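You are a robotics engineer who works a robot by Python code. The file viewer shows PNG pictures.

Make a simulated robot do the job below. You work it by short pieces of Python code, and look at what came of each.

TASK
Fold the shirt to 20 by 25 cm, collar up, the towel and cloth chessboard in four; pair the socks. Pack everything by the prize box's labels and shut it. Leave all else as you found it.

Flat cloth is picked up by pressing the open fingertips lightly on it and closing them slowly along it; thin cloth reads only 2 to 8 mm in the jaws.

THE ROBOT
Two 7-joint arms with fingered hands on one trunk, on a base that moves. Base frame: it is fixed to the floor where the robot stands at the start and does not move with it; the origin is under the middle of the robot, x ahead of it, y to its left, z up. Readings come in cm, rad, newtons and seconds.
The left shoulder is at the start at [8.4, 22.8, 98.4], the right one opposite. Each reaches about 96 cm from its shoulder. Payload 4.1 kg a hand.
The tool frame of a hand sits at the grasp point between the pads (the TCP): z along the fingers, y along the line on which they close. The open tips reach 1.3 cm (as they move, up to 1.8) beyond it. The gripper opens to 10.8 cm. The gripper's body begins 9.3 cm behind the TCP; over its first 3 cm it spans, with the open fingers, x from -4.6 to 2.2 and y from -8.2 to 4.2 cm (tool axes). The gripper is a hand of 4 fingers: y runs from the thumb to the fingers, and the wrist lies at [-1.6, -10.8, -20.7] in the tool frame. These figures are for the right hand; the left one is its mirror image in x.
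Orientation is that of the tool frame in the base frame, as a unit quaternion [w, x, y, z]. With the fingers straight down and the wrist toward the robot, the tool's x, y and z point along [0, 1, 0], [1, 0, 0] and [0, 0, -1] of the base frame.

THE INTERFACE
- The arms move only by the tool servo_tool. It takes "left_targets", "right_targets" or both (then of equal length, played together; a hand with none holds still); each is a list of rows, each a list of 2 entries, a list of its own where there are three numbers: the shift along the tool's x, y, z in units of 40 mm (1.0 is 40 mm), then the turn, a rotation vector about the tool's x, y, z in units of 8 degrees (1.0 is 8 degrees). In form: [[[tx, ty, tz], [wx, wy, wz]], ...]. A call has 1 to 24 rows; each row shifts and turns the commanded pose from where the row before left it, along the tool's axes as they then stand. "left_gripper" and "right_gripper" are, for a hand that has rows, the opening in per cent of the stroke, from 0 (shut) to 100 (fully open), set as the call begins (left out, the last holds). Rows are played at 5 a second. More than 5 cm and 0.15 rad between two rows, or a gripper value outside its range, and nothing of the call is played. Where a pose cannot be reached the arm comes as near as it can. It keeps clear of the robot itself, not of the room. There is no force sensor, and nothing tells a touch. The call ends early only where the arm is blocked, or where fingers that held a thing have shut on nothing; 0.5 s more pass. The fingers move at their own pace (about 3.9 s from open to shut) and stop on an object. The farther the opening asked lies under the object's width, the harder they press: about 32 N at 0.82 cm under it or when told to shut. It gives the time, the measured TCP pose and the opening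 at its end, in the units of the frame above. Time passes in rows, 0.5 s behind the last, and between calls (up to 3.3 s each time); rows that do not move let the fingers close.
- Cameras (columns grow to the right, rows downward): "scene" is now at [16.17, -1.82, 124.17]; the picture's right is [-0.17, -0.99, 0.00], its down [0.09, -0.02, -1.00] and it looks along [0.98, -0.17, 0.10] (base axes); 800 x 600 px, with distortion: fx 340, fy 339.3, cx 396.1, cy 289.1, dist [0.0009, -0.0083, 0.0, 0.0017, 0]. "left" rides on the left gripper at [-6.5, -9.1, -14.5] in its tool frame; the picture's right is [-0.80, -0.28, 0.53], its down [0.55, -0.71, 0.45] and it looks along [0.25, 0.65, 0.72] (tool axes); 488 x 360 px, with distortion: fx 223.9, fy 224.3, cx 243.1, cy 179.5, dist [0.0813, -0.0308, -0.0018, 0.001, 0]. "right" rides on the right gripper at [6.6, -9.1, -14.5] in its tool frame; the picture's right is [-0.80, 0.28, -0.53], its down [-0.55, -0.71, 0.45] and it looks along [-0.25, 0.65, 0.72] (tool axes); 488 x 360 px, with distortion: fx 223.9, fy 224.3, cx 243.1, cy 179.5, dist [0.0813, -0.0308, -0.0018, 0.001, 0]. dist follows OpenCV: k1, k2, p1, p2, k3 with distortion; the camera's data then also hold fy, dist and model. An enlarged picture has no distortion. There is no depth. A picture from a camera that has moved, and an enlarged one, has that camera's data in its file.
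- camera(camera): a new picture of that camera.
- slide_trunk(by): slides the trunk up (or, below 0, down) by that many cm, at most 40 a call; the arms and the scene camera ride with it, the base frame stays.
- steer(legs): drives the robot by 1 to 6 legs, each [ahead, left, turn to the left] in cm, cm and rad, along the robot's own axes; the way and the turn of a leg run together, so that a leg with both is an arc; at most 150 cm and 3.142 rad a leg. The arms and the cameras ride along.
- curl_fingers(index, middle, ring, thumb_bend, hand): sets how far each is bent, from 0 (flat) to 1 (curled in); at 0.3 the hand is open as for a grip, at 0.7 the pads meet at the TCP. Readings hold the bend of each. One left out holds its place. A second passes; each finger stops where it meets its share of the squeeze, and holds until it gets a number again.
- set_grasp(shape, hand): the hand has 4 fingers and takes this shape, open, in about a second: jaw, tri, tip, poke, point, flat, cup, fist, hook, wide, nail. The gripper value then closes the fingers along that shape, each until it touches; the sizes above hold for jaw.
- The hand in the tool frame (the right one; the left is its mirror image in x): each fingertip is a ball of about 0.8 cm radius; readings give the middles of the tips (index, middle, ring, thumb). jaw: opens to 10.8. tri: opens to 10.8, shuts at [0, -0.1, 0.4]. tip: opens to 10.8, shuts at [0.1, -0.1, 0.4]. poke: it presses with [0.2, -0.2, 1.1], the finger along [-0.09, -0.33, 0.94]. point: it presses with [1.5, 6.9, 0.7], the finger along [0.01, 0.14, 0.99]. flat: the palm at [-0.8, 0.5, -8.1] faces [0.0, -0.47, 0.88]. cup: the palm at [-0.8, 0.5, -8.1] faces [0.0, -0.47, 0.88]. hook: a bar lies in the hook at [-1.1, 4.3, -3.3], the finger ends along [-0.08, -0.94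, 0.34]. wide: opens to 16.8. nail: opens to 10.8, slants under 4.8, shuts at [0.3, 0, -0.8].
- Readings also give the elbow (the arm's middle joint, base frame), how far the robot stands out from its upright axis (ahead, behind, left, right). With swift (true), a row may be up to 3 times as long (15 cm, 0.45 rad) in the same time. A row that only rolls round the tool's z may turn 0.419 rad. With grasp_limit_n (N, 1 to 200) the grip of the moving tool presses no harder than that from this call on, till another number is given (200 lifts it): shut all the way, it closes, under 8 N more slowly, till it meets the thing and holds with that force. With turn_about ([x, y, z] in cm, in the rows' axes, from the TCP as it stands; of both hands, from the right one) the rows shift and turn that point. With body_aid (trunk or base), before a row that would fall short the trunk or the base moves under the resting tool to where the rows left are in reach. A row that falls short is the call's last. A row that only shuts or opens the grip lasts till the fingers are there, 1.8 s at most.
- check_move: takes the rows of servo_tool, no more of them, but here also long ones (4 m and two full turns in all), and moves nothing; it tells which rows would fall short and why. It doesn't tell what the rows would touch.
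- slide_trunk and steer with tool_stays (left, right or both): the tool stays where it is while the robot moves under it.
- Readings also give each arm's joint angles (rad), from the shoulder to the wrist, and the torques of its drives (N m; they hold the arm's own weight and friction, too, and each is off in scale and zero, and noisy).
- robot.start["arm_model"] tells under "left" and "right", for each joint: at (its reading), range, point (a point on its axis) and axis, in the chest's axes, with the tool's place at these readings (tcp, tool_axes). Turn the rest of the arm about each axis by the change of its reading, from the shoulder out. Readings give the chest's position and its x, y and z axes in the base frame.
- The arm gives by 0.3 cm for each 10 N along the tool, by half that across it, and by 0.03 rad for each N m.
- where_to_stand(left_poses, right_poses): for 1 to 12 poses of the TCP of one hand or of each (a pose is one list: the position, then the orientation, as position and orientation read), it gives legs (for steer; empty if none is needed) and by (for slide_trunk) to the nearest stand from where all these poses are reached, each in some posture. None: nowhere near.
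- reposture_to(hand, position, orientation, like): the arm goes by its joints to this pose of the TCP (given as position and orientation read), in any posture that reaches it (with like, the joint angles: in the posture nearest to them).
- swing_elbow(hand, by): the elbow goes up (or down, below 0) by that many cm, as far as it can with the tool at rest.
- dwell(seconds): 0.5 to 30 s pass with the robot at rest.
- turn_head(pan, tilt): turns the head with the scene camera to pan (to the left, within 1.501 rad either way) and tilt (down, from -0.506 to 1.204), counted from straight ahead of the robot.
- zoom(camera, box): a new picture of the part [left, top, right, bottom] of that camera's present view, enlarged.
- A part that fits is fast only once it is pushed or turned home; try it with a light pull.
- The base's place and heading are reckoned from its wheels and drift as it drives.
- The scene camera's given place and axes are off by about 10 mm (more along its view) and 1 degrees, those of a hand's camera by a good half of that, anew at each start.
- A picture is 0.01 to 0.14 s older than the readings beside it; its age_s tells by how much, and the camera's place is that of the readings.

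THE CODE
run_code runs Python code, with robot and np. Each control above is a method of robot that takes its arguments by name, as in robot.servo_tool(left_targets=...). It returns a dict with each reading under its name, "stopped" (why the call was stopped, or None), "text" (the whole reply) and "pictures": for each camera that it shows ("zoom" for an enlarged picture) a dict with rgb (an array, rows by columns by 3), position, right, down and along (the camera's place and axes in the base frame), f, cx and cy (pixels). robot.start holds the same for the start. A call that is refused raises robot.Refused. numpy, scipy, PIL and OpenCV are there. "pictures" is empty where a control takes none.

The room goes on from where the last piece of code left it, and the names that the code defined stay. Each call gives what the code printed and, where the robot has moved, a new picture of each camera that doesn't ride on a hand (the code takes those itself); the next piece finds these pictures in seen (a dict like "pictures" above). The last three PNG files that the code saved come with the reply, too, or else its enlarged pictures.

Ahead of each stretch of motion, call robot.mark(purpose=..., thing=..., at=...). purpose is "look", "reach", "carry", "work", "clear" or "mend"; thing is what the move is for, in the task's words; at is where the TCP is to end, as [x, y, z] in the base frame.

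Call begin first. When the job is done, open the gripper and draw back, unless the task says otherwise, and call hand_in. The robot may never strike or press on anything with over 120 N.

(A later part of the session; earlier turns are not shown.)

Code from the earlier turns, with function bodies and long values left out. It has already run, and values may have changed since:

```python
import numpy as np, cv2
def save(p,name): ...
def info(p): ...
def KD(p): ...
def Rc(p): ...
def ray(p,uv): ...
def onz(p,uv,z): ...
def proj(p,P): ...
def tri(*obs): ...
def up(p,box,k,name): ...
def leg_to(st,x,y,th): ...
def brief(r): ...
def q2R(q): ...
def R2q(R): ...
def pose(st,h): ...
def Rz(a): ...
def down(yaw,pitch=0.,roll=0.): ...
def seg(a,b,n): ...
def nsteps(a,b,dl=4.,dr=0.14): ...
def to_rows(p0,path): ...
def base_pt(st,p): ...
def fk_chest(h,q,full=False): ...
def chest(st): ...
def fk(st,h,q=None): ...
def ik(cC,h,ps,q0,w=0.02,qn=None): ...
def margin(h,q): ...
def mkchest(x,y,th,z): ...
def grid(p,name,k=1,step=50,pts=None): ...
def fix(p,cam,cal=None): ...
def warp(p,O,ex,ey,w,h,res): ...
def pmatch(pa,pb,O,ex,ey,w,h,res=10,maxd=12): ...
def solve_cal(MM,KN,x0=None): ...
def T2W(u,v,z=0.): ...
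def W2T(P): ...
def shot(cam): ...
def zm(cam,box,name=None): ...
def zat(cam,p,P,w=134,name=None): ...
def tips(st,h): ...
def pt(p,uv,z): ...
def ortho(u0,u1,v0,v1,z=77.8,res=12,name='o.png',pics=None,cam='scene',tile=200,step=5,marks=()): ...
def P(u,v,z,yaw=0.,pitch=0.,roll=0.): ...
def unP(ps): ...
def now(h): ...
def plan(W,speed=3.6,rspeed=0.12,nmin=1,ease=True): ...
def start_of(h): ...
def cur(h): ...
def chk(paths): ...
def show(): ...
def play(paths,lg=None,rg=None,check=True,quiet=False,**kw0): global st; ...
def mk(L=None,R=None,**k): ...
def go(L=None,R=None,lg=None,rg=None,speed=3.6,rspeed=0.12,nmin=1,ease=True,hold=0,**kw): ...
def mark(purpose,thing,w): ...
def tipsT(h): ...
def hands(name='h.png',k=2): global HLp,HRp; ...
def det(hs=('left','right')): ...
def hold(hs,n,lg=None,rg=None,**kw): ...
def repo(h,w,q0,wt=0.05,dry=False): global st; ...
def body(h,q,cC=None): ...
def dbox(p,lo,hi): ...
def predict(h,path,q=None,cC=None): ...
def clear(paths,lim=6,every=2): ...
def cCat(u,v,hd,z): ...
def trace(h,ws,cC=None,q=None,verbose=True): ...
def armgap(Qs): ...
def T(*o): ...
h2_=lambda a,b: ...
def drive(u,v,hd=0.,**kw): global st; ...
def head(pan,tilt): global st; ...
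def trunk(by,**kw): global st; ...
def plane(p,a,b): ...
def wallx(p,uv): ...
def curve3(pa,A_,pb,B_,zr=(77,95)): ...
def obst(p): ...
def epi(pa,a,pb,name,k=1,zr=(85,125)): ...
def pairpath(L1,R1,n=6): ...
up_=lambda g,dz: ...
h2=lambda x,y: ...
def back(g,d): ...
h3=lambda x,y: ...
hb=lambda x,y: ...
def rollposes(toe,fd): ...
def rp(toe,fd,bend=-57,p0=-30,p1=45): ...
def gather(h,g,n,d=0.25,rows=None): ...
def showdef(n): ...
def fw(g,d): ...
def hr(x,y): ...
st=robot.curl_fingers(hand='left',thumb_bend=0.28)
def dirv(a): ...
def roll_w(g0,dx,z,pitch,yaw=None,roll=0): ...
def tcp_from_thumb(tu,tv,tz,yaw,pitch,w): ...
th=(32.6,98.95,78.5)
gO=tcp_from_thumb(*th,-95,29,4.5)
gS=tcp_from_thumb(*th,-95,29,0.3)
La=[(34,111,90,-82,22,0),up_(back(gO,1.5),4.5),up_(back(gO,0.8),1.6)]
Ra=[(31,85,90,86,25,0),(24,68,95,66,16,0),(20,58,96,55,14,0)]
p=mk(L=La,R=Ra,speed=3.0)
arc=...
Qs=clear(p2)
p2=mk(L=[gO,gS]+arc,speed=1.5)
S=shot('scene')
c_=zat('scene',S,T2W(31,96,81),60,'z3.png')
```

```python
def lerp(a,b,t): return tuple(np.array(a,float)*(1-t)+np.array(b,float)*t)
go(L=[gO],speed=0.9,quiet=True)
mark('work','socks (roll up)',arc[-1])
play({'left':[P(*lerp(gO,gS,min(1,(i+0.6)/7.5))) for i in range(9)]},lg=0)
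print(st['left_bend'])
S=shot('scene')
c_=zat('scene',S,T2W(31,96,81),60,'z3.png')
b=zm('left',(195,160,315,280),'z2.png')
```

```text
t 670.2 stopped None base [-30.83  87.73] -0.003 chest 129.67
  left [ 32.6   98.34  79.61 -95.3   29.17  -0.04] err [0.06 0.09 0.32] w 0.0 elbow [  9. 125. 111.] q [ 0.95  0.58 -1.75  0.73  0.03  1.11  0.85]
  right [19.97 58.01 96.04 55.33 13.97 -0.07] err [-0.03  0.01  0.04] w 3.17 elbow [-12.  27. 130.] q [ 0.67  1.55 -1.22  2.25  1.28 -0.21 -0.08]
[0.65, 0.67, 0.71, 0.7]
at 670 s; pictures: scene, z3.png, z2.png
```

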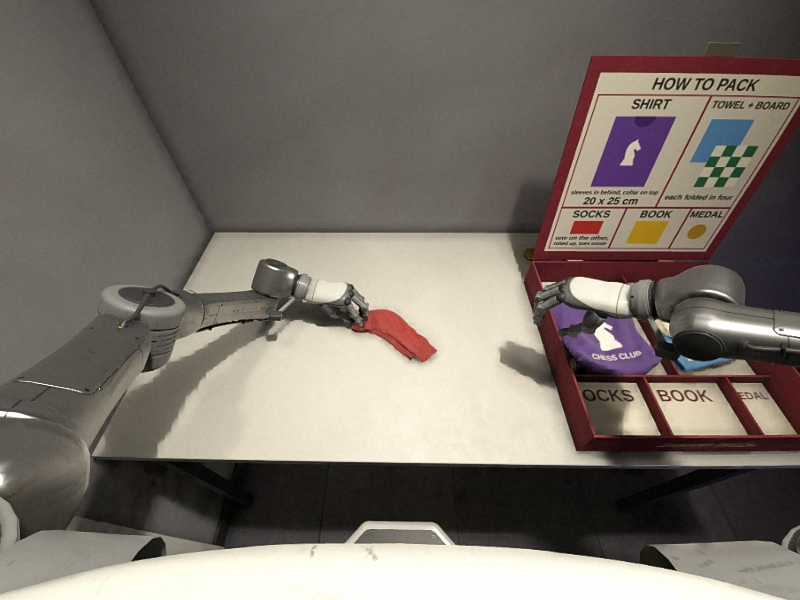

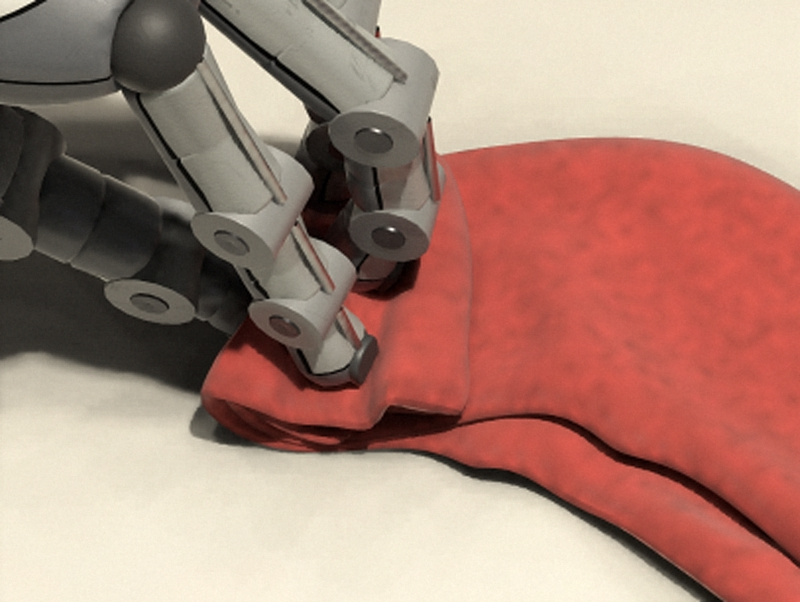

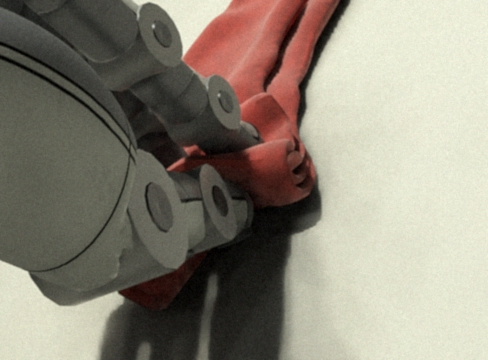

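```python
arc=[(32.6,97.6,81.4,-96,15,0),(32.5,95.8,82.7,-99,-5,0),(32.2,93.5,82.8,-104,-25,0),(31.7,91.7,81.9,-110,-44,0),(31.3,90.9,81.0,-114,-54,0)]
p=mk(L=arc,speed=1.2,rspeed=0.11); print(chk(p))
play(p)
S=shot('scene'); hands('h.png')
c_=zat('scene',S,T2W(30,91,81),60,'z3.png')
b=zm('left',(195,160,315,280),'z2.png')
```

```text
(True, 'every row is in reach')
t 673.7 stopped None base [-30.83  87.73] -0.003 chest 129.65
  left [  31.31   91.07   81.02 -114.05  -53.78   -0.23] err [0.01 0.17 0.02] w 0.0 elbow [ 15. 100. 126.] q [ 1.58  0.04 -2.39  0.87 -1.06  0.89  2.18]
  right [20.02 57.94 96.05 55.33 13.97 -0.07] err [ 0.02 -0.06  0.05] w 3.17 elbow [-13.  27. 130.] q [ 0.67  1.55 -1.21  2.25  1.26 -0.21 -0.07]
at 674 s; pictures: scene, h.png, z3.png, z2.png
```

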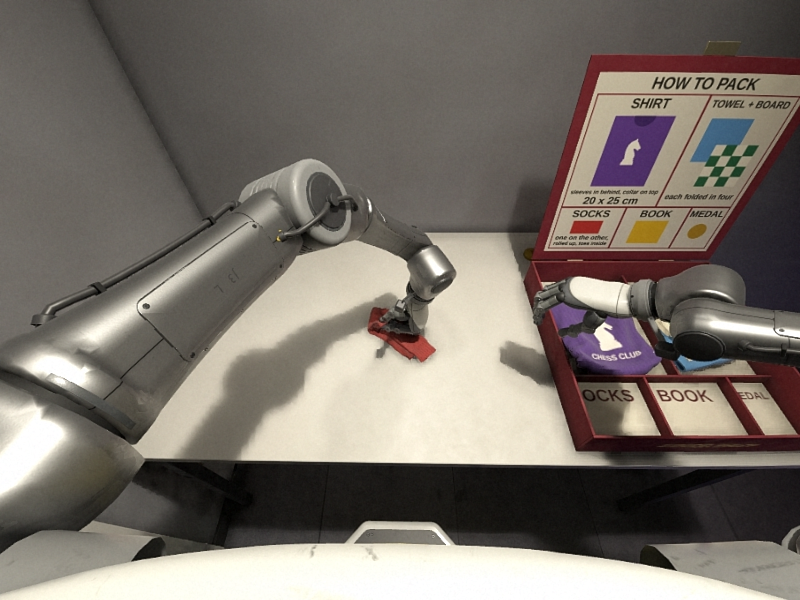

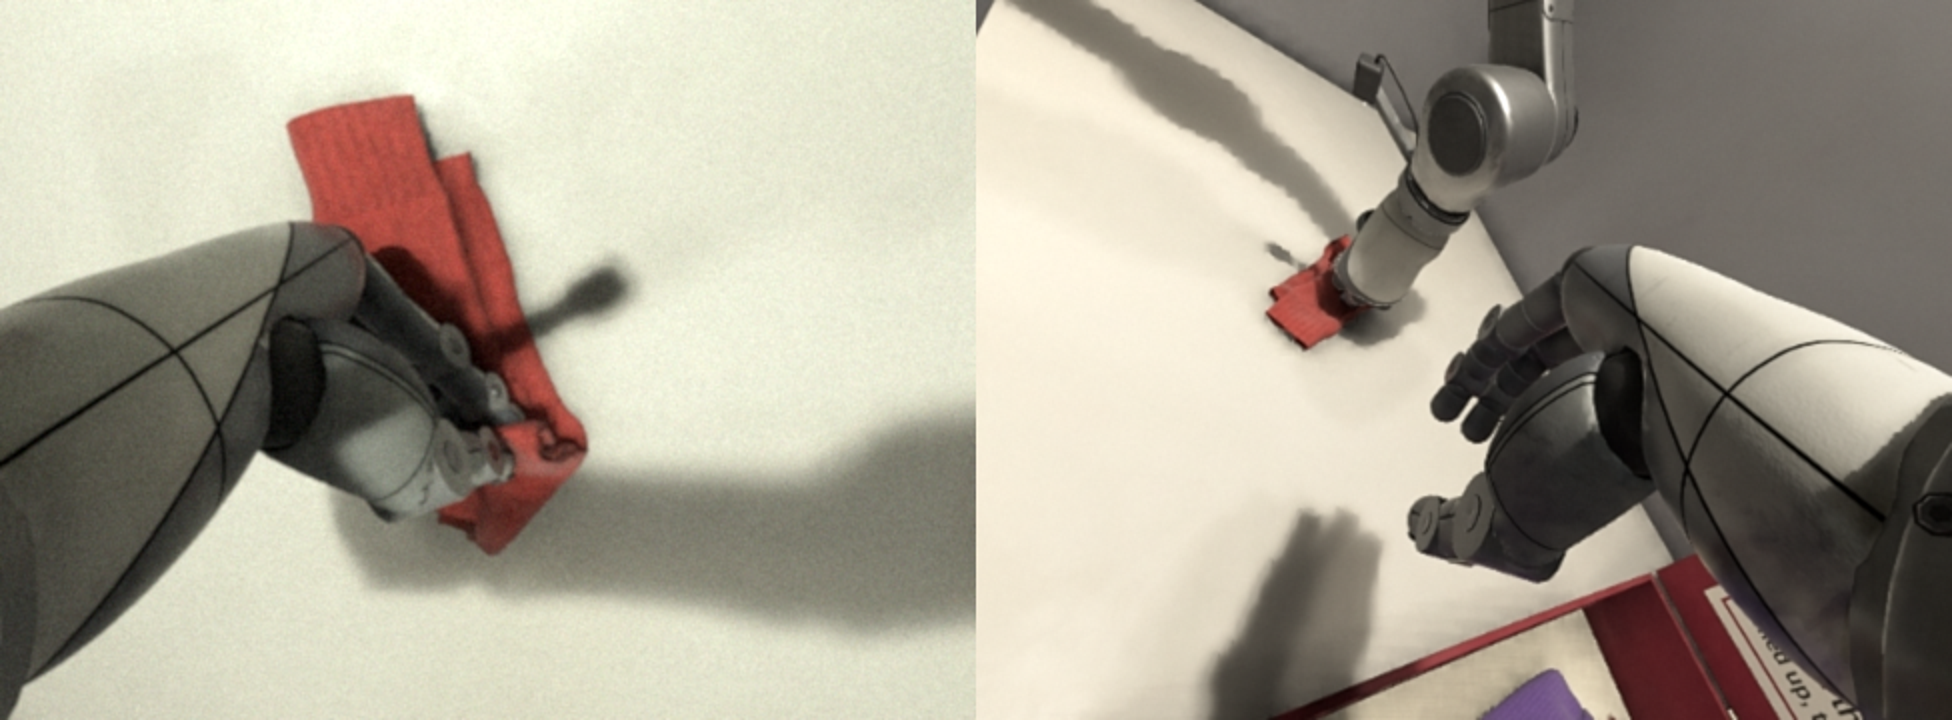

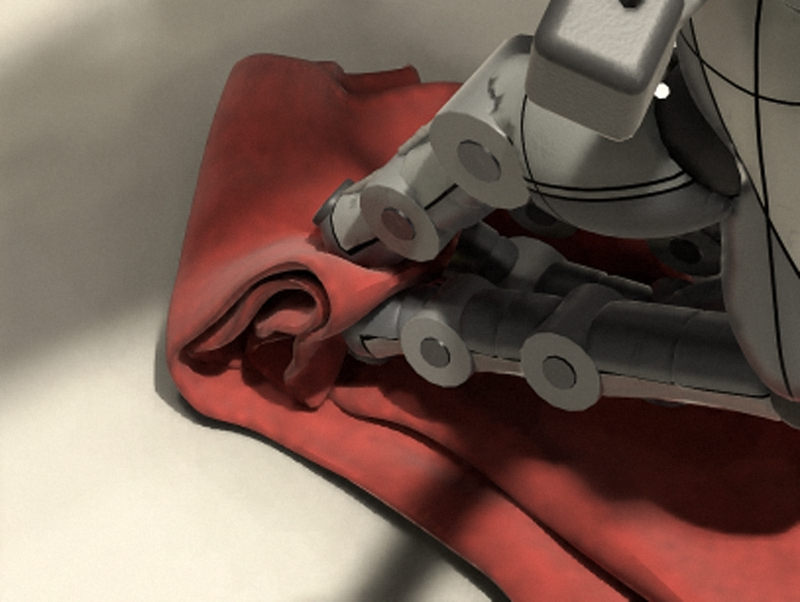

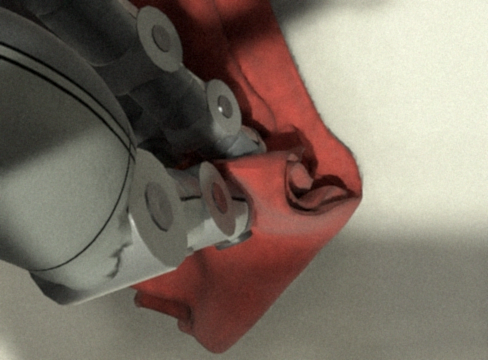

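```python
g=arc[-1]
ws=[]
for df,dz,dp in ((0,0.1,0),(0.2,0.35,0),(0.6,0.65,0),(1.1,0.95,0),(1.7,1.2,0),(2.3,1.35,0),(2.9,1.6,1),(3.3,2.6,5),(3.0,4.2,14)):
    q=np.array(g[:2])+df*dirv(-114); ws.append((q[0],q[1],g[2]+dz,-114,g[4]+dp,0))
play({'left':[P(*w) for w in ws]},lg=30)
S=shot('scene'); hands('h.png')
c_=zat('scene',S,T2W(30,91,80),60,'z3.png')
b=zm('left',(195,160,315,300),'z2.png')
```

```text
Traceback (most recent call last):
  File "code243", line 5, in <module>
    play({'left':[P(*w) for w in ws]},lg=30)
    ~~~~^^^^^^^^^^^^^^^^^^^^^^^^^^^^^^^^^^^^
Refused: row 9 steps farther than a row can; nothing moved
at 674 s; pictures: scene
```

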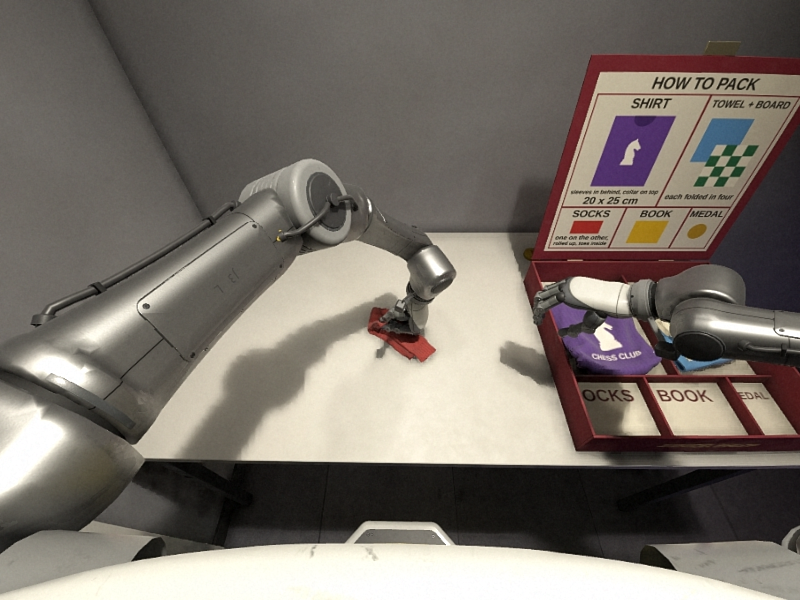

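```python
ws=[]
for df,dz,dp in ((0,0.1,0),(0.2,0.35,0),(0.6,0.65,0),(1.1,0.95,0),(1.7,1.2,0),(2.3,1.35,0),(2.9,1.6,1),(3.3,2.5,5),(3.2,3.7,12),(2.6,4.7,20),(1.8,5.3,28),(1.0,5.6,36),(0.2,5.7,44),(-0.5,5.7,52),(-0.9,5.7,58)):
    q=np.array(g[:2])+df*dirv(-114); ws.append((q[0],q[1],g[2]+dz,-114,g[4]+dp,0))
play({'left':[P(*w) for w in ws]},lg=30)
S=shot('scene'); hands('h.png')
c_=zat('scene',S,T2W(30,91,80),60,'z3.png')
ortho(14,44,70,104,z=78.5,res=28,name='o.png')
```

```text
t 677.3 stopped None base [-30.83  87.73] -0.003 chest 129.69
  left [  31.65   91.93   86.68 -113.98    4.28    0.04] err [-0.02  0.21 -0.02] w 3.28 elbow [ 13. 122. 118.] q [ 1.15  0.56 -1.54  0.93 -0.78  1.08  1.36]
  right [19.99 57.95 96.02 55.33 13.97 -0.07] err [-0.01 -0.05  0.02] w 3.17 elbow [-13.  27. 130.] q [ 0.67  1.55 -1.22  2.25  1.27 -0.21 -0.07]
at 677 s; pictures: scene, h.png, z3.png, o.png
```

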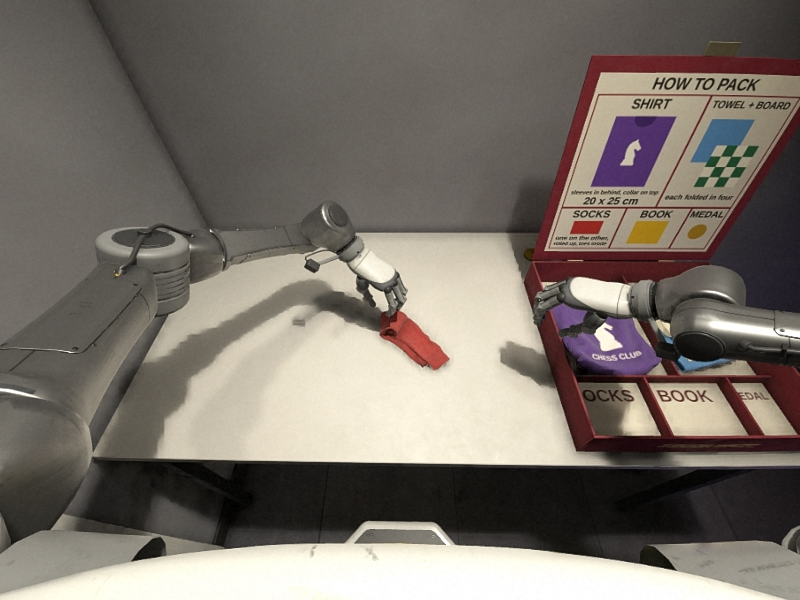

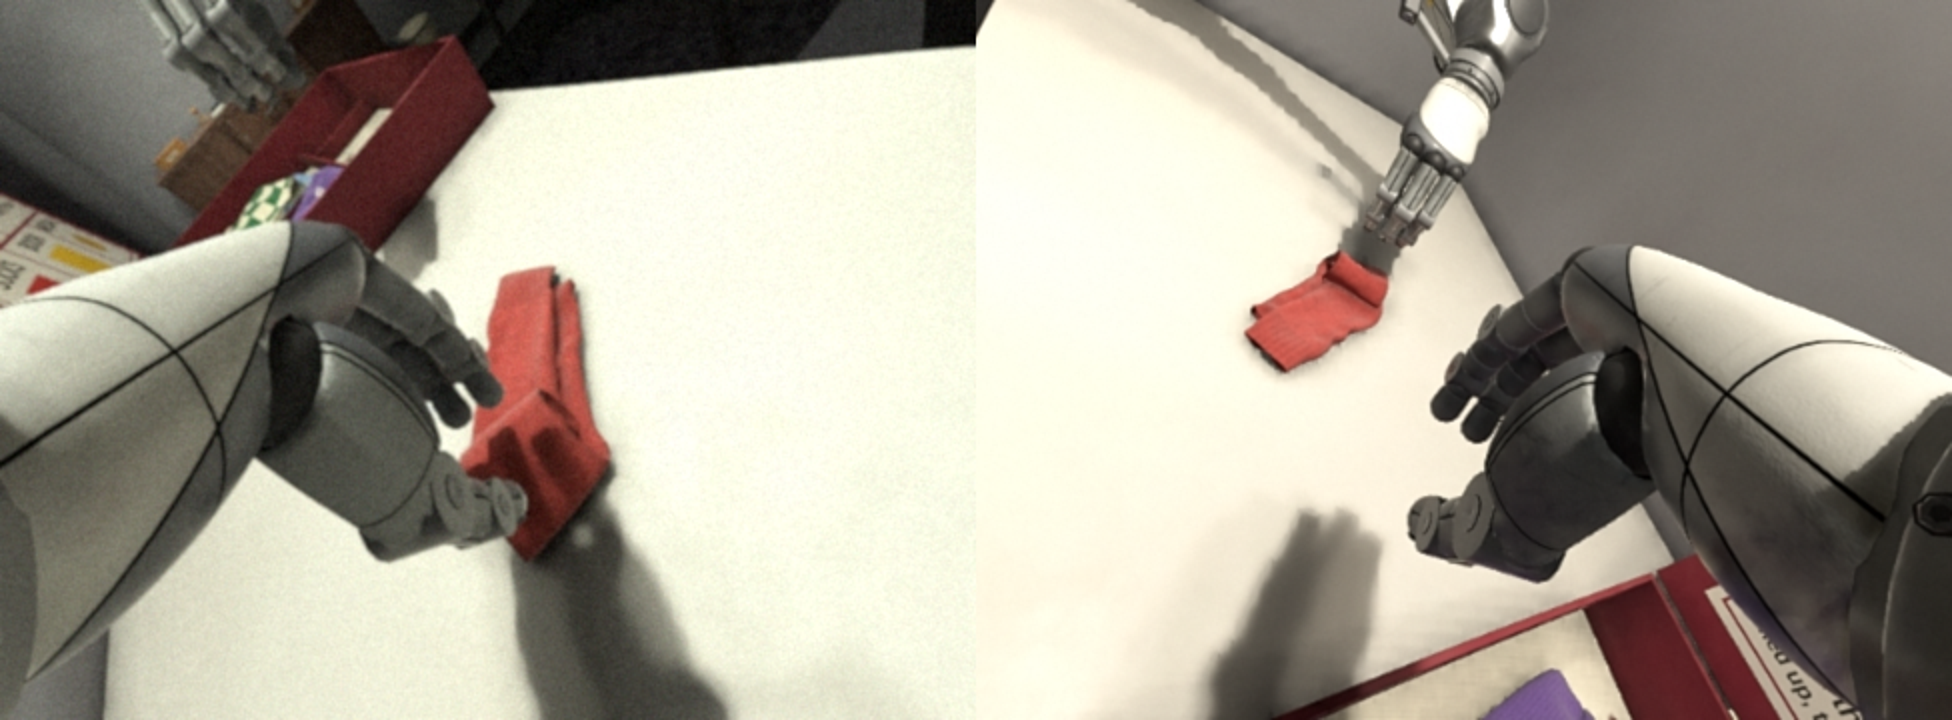

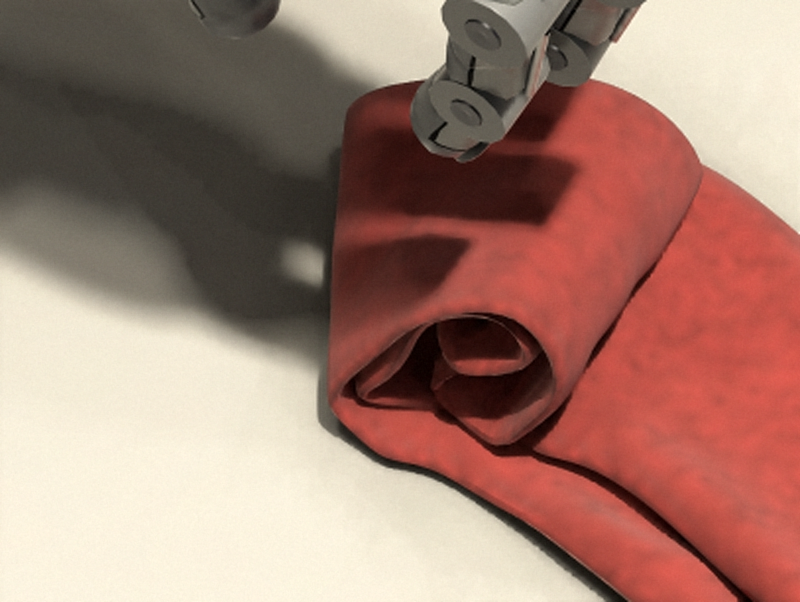

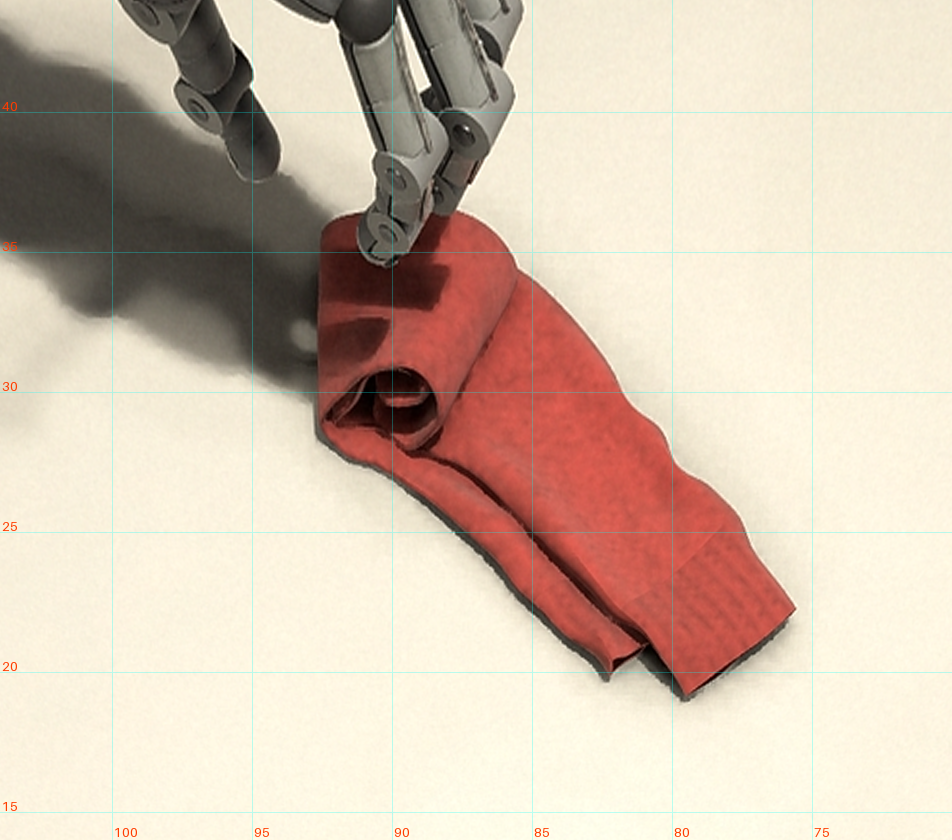

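```python
print('trail',pt(c_,(331,405),78.4),pt(c_,(345,125),78.6)); print('lead',pt(c_,(553,385),79.5),pt(c_,(702,165),79.5))
th=(32.1,93.4,78.6)
gO=tcp_from_thumb(*th,-106,37,4.5); gS=tcp_from_thumb(*th,-106,37,0.3); print(gO,gS)
La=[up_(back(gO,1.8),4.2),up_(back(gO,0.9),1.4),gO]
La[0]=La[0][:4]+(26,0)
arc=[(31.6,92.0,81.7,-110,20,0),(30.8,90.3,83.2,-116,0,0),(29.6,88.2,83.4,-123,-22,0),(28.5,86.6,82.4,-131,-42,0),(27.9,85.9,81.4,-136,-54,0)]
p2=mk(L=La+[gS]+arc,speed=1.5); print(chk(p2)); Qs=clear(p2)
```

```text
trail [28.86 92.55 78.4 ] [35.25 92.53 78.6 ]
lead [28.61 88.34 79.5 ] [33.66 85.5  79.5 ]
(np.float64(31.475644226807315), np.float64(91.22261265847237), np.float64(80.7451490002879), -106, 37, 0) (np.float64(31.937925165334406), np.float64(92.83477788060408), np.float64(79.4813374516686), -106, 37, 0)
(False, 'left hand would fall short: row 8 (row 8: joint 3 at its end (1 is at the shoulder); short by 0.8 cm and 0.0 rad; another posture of the arm reaches the last pose; with body_aid the robot looks for a place from which the rows are in reach)')
 clear left {('fore', 'table'): (4.4, 6), ('thenar', 'table'): (3.9, 8)} end q [ 1.74 -0.11 -2.57  1.08 -0.95  0.64  2.02] min margin 0.0
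at 677 s; pictures: scene
```

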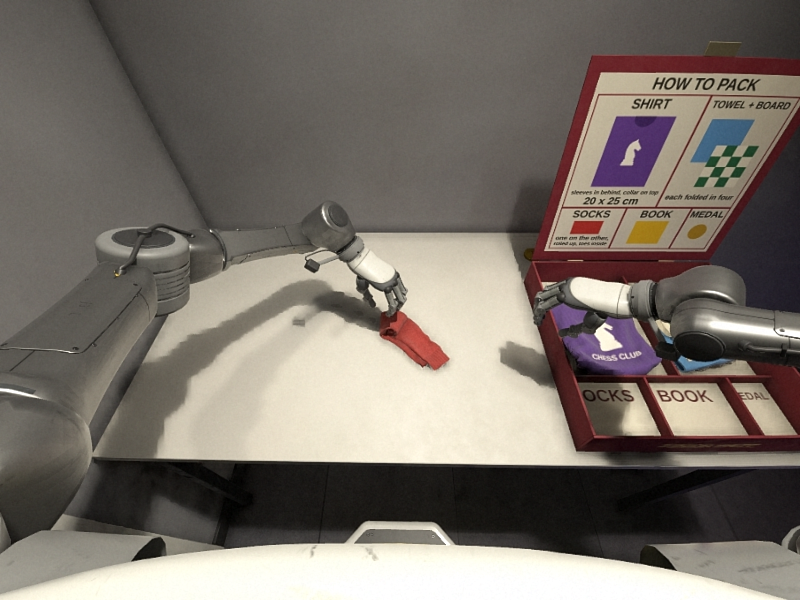

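```python
for yaw,pit,rl in ((-100,35,0),(-98,35,0),(-102,32,0),(-102,35,8),(-104,35,12)):
    gO=tcp_from_thumb(*th,yaw,pit,4.5)[:5]+(rl,); gS=tcp_from_thumb(*th,yaw,pit,0.3)[:5]+(rl,)
    La=[up_(back(gO,1.8),4.2),up_(back(gO,0.9),1.4),gO]; La[0]=La[0][:3]+(-106,24,rl/2)
    p2=mk(L=La+[gS]+arc,speed=1.5); print(yaw,pit,rl,chk(p2))
```

```text
-100 35 0 (True, 'every row is in reach')
-98 35 0 (True, 'every row is in reach')
-102 32 0 (True, 'every row is in reach')
-102 35 8 (True, 'every row is in reach')
-104 35 12 (True, 'every row is in reach')
at 677 s; pictures: scene
```

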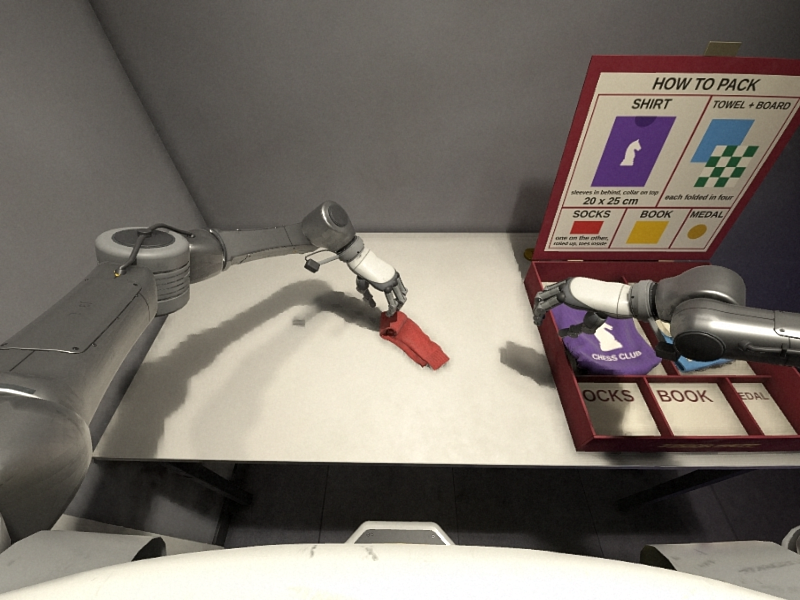

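```python
th=(31.8,93.45,78.6)
gO=tcp_from_thumb(*th,-101,35,4.8); gS=tcp_from_thumb(*th,-101,35,0.4)
La=[up_(back(gO,1.8),4.2),up_(back(gO,0.9),1.4),gO]; La[0]=La[0][:3]+(-106,24,0)
mark('reach','socks (back edge of the roll)',gO)
go(L=La,lg=45,speed=1.6,quiet=True)
mark('work','socks (roll up)',arc[-1])
play({'left':[P(*lerp(gO,gS,min(1,(i+0.6)/8))) for i in range(9)]},lg=0)
print(st['left_bend'])
S=shot('scene')
c_=zat('scene',S,T2W(30,91,80),60,'z3.png')
b=zm('left',(195,160,315,280),'z2.png')
```

```text
t 681.6 stopped None base [-30.83  87.73] -0.003 chest 129.7
  left [  31.83   92.95   79.63 -100.75   35.4     0.01] err [0.16 0.15 0.14] w 0.0 elbow [  8. 116. 106.] q [ 0.86  0.32 -1.34  0.32 -0.36  1.41  0.91]
  right [19.99 57.98 96.03 55.33 13.97 -0.07] err [-0.01 -0.02  0.03] w 3.17 elbow [-12.  27. 130.] q [ 0.67  1.55 -1.22  2.25  1.27 -0.21 -0.07]
[0.65, 0.67, 0.71, 0.71]
at 682 s; pictures: scene, z3.png, z2.png
```

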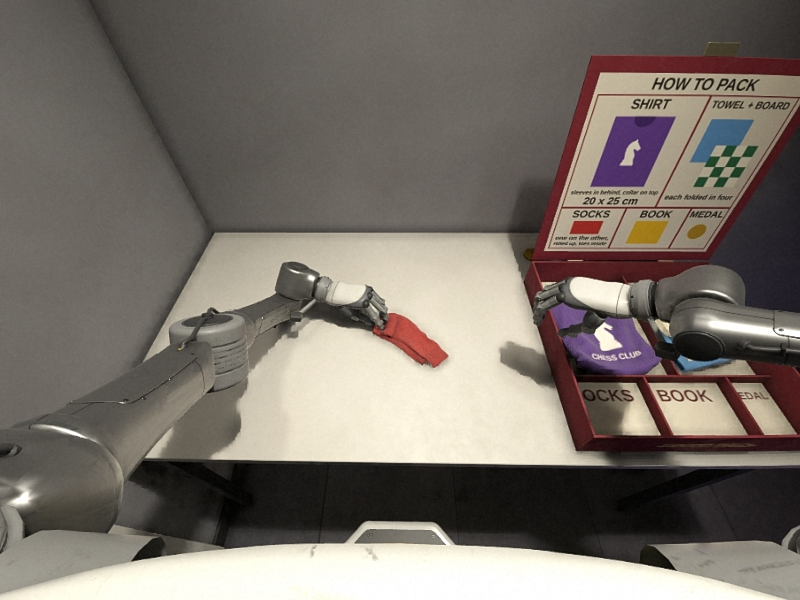

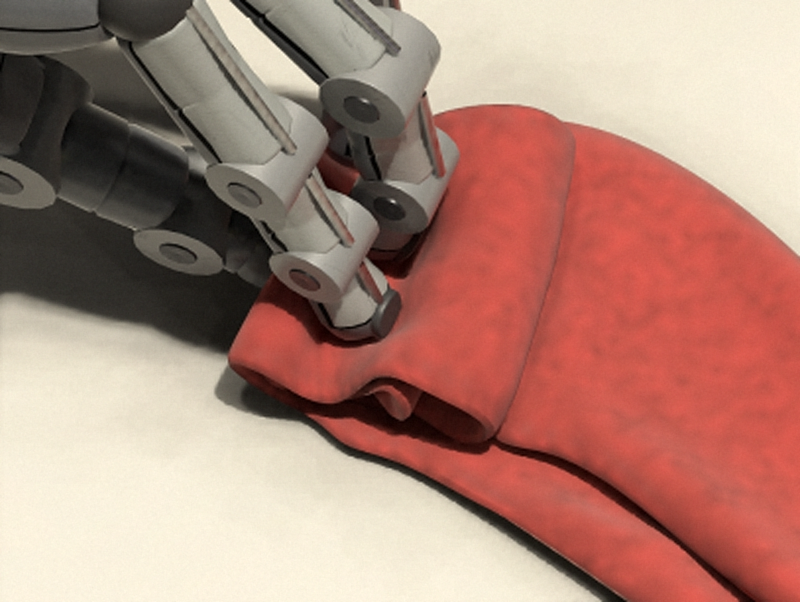

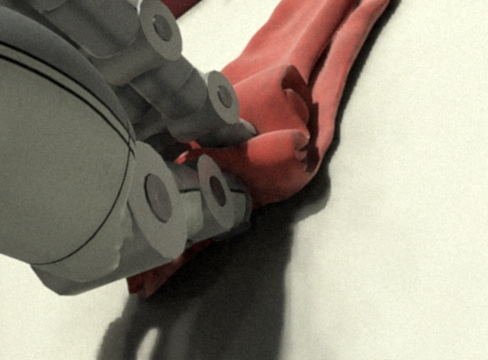

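```python
arc=[(31.5,92.1,81.6,-106,19,0),(30.9,90.5,83.1,-114,0,0),(29.8,88.5,83.3,-122,-22,0),(28.8,87.0,82.3,-131,-42,0),(28.2,86.3,81.3,-136,-54,0)]
p=mk(L=arc,speed=1.2,rspeed=0.11); print(chk(p))
play(p)
S=shot('scene'); hands('h.png')
c_=zat('scene',S,T2W(28,86,81),60,'z3.png')
b=zm('left',(195,160,315,280),'z2.png')
```

```text
(True, 'every row is in reach')
t 685.9 stopped None base [-30.83  87.73] -0.003 chest 129.59
  left [  28.18   86.44   81.23 -135.76  -53.91    0.49] err [-0.02  0.14 -0.07] w 0.0 elbow [ 15. 101. 126.] q [ 1.54  0.08 -2.1   1.08 -1.55  0.95  2.16]
  right [20.01 57.97 96.03 55.33 13.97 -0.07] err [ 0.01 -0.03  0.03] w 3.17 elbow [-12.  27. 130.] q [ 0.67  1.55 -1.21  2.25  1.27 -0.21 -0.07]
at 686 s; pictures: scene, h.png, z3.png, z2.png
```

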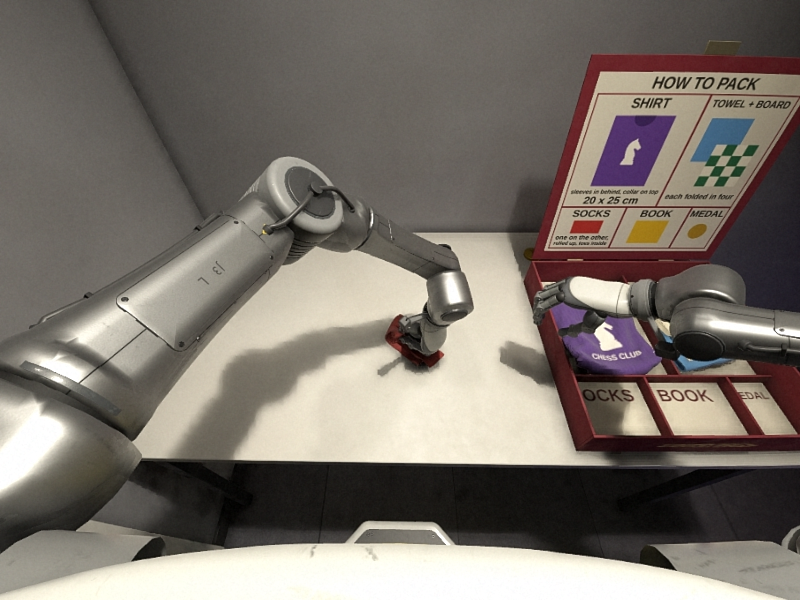

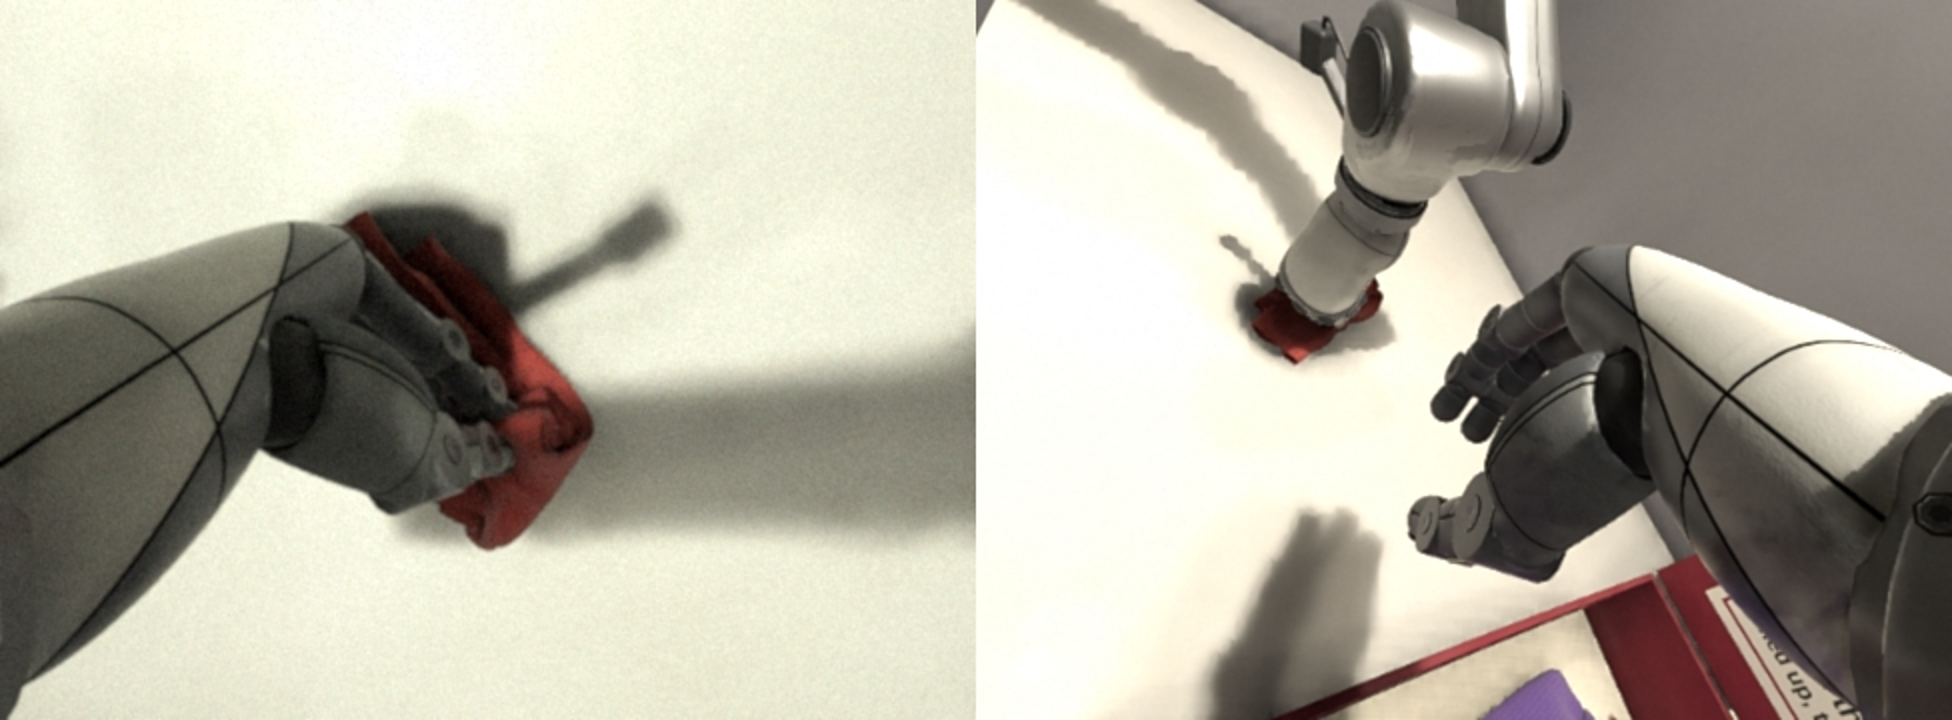

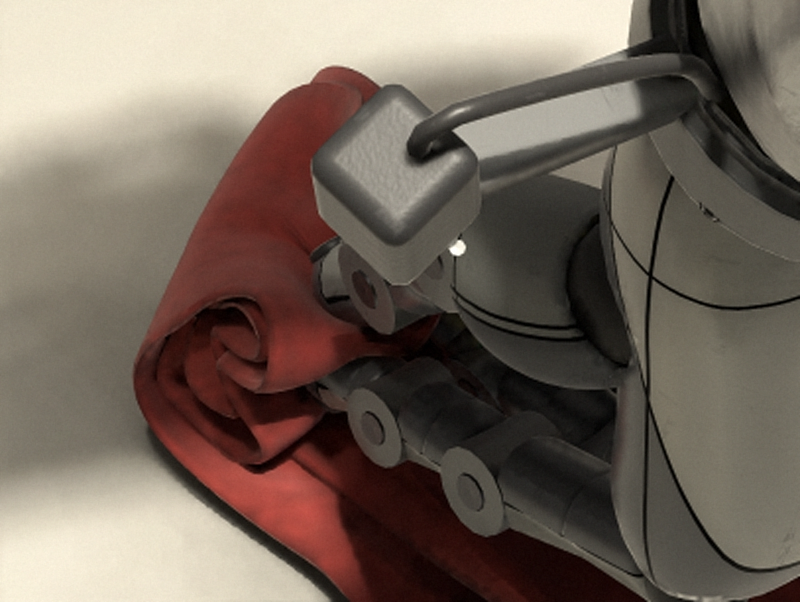

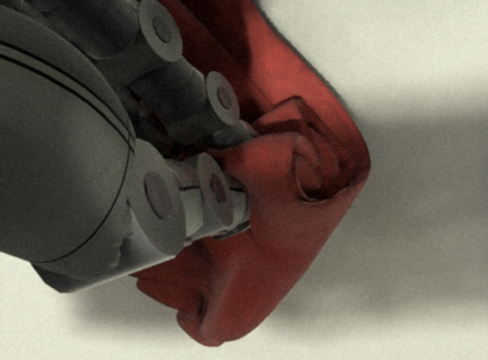

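```python
def unroll_release(g,lg=30):
    ws=[]
    for df,dz,dp in ((0,0.25,0),(0.2,0.6,0),(0.6,0.9,0),(1.1,1.2,0),(1.7,1.4,0),(2.3,1.55,0),(2.9,1.8,1),(3.3,2.7,5),(3.2,3.9,12),(2.6,4.9,20),(1.8,5.5,28),(1.0,5.8,36),(0.2,5.9,44),(-0.5,5.9,52)):
        q=np.array(g[:2])+df*dirv(g[3]); ws.append((q[0],q[1],g[2]+dz,g[3]+0.12*dp,g[4]+dp,0))
    return play({'left':[P(*w) for w in ws]},lg=lg)
unroll_release(arc[-1])
S=shot('scene'); hands('h.png')
c_=zat('scene',S,T2W(26,84,80),70,'z3.png')
ortho(12,40,68,98,z=78.5,res=30,name='o.png')
```

```text
t 689.3 stopped None base [-30.83  87.73] -0.003 chest 129.59
  left [  28.58   86.81   87.22 -129.58   -1.75   -0.02] err [0.02 0.17 0.02] w 3.34 elbow [ 15. 117. 120.] q [ 1.24  0.44 -1.6   0.95 -0.9   1.15  1.34]
  right [19.96 57.93 95.99 55.33 13.97 -0.07] err [-0.04 -0.07 -0.01] w 3.17 elbow [-13.  27. 130.] q [ 0.67  1.55 -1.22  2.25  1.27 -0.21 -0.07]
at 689 s; pictures: scene, h.png, z3.png, o.png
```

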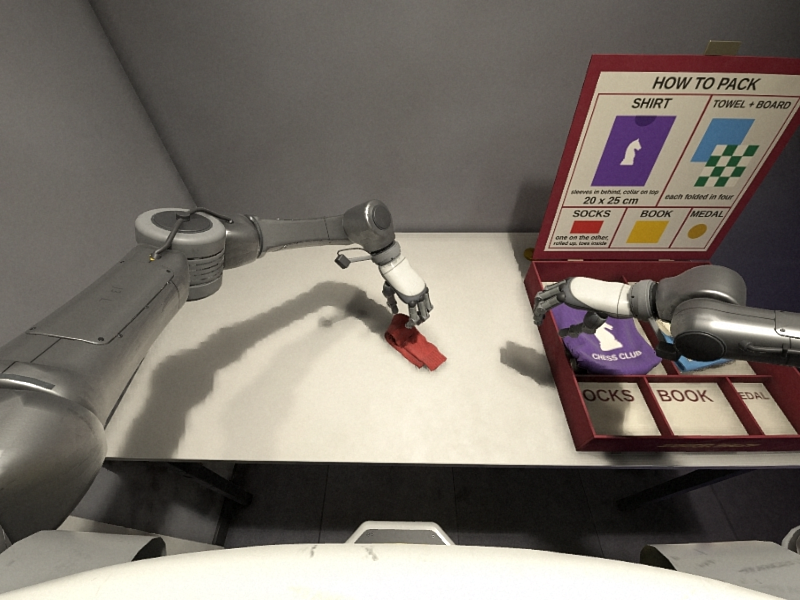

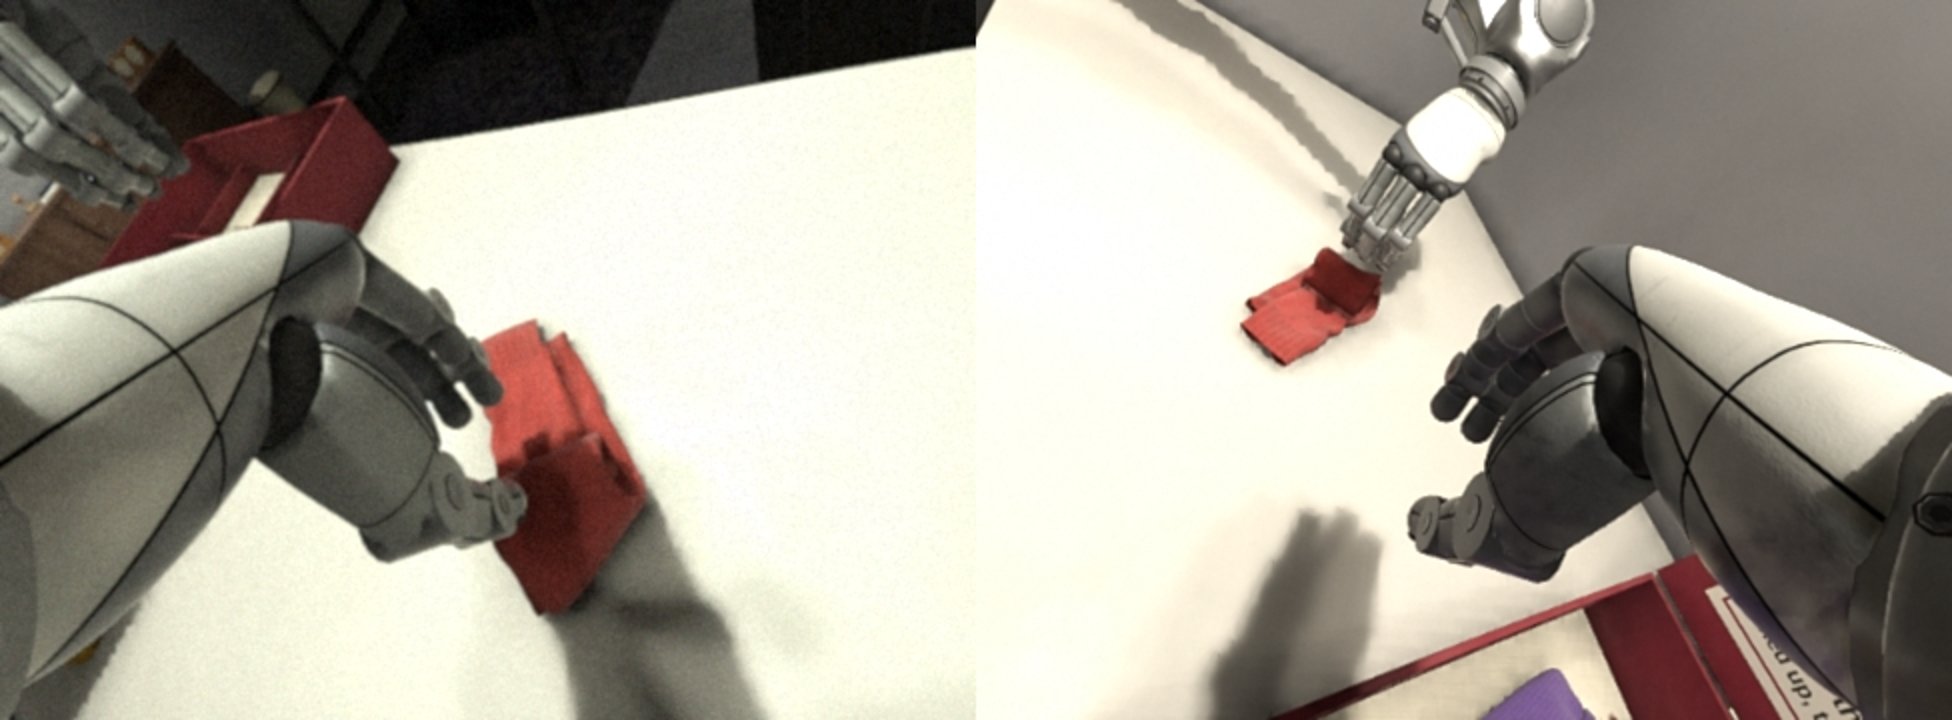

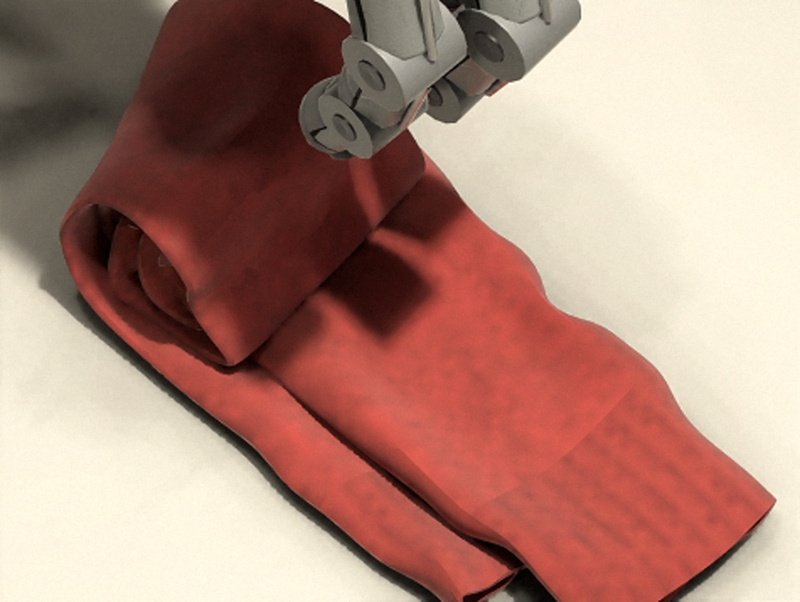

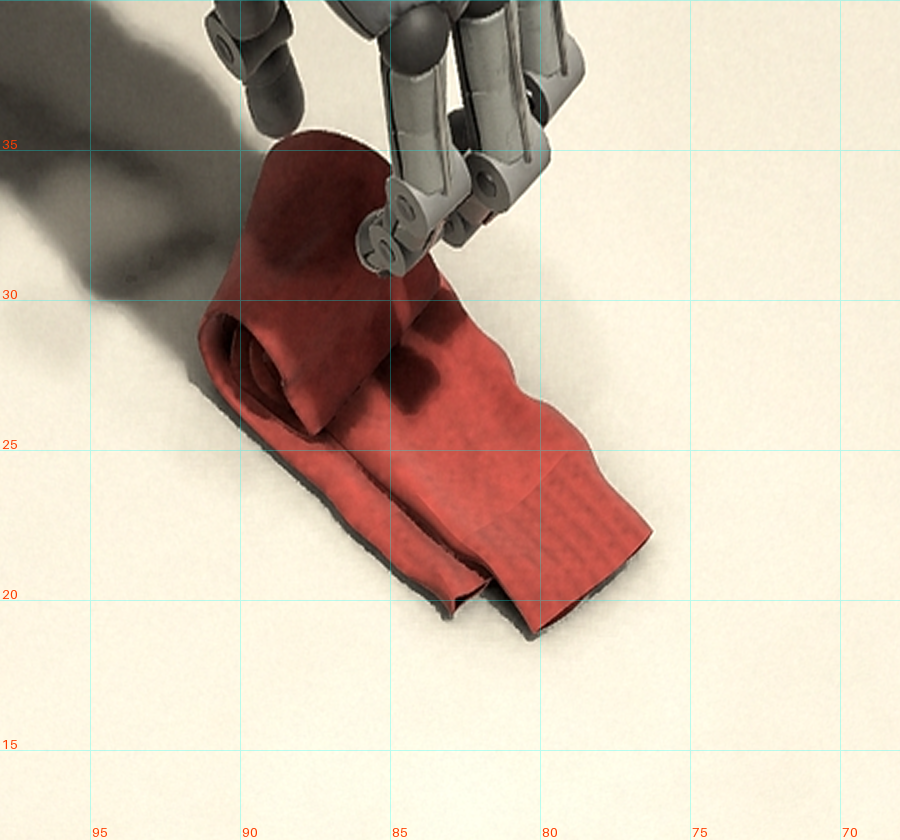

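```python
a=zm('left',(235,200,345,320),'z.png')
print('trail',pt(c_,(60,240),79.3),pt(c_,(180,0),79.5)); print('lead',pt(c_,(232,363),78.8),pt(c_,(425,165),78.8))
print([pt(HLp,(645/2,490/2),z) for z in (79,79.5)],[pt(HLp,(545/2,612/2),z) for z in (79,79.5)])
arc=[(30.0,89.7,81.9,-118,17,0),(28.9,88.2,83.4,-123,-2,0),(27.3,86.4,83.6,-128,-23,0),(25.9,84.9,82.6,-134,-42,0),(25.2,84.2,81.5,-137,-54,0)]
th=(31.0,91.2,78.6)
for yaw,pit,rl in ((-112,33,0),(-108,33,0),(-112,30,8),(-115,33,12),(-110,28,0)):
    gO=tcp_from_thumb(*th,yaw,pit,4.8)[:5]+(rl,); gS=tcp_from_thumb(*th,yaw,pit,0.4)[:5]+(rl,)
    La=[up_(back(gO,1.8),4.2),up_(back(gO,0.9),1.4),gO]; La[0]=La[0][:3]+(-118,22,rl/2)
    p2=mk(L=La+[gS]+arc,speed=1.5); print(yaw,pit,rl,chk(p2))
```

```text
trail [28.11 91.34 79.3 ] [34.41 88.81 79.5 ]
lead [25.36 87.59 78.8 ] [30.42 83.34 78.8 ]
[array([27.14, 90.56, 79.  ]), array([27.19, 90.71, 79.5 ])] [array([34.38, 88.  , 79.  ]), array([34.28, 88.21, 79.5 ])]
-112 33 0 (False, 'left hand would fall short: row 9 (row 9: the arm is stretched; short by 0.9 cm and 0.0 rad; another posture of the arm reaches the last pose; with body_aid the robot looks for a place from which the rows are in reach)')
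-108 33 0 (True, 'every row is in reach')
-112 30 8 (True, 'every row is in reach')
-115 33 12 (True, 'every row is in reach')
-110 28 0 (True, 'every row is in reach')
at 689 s; pictures: scene, z.png
```

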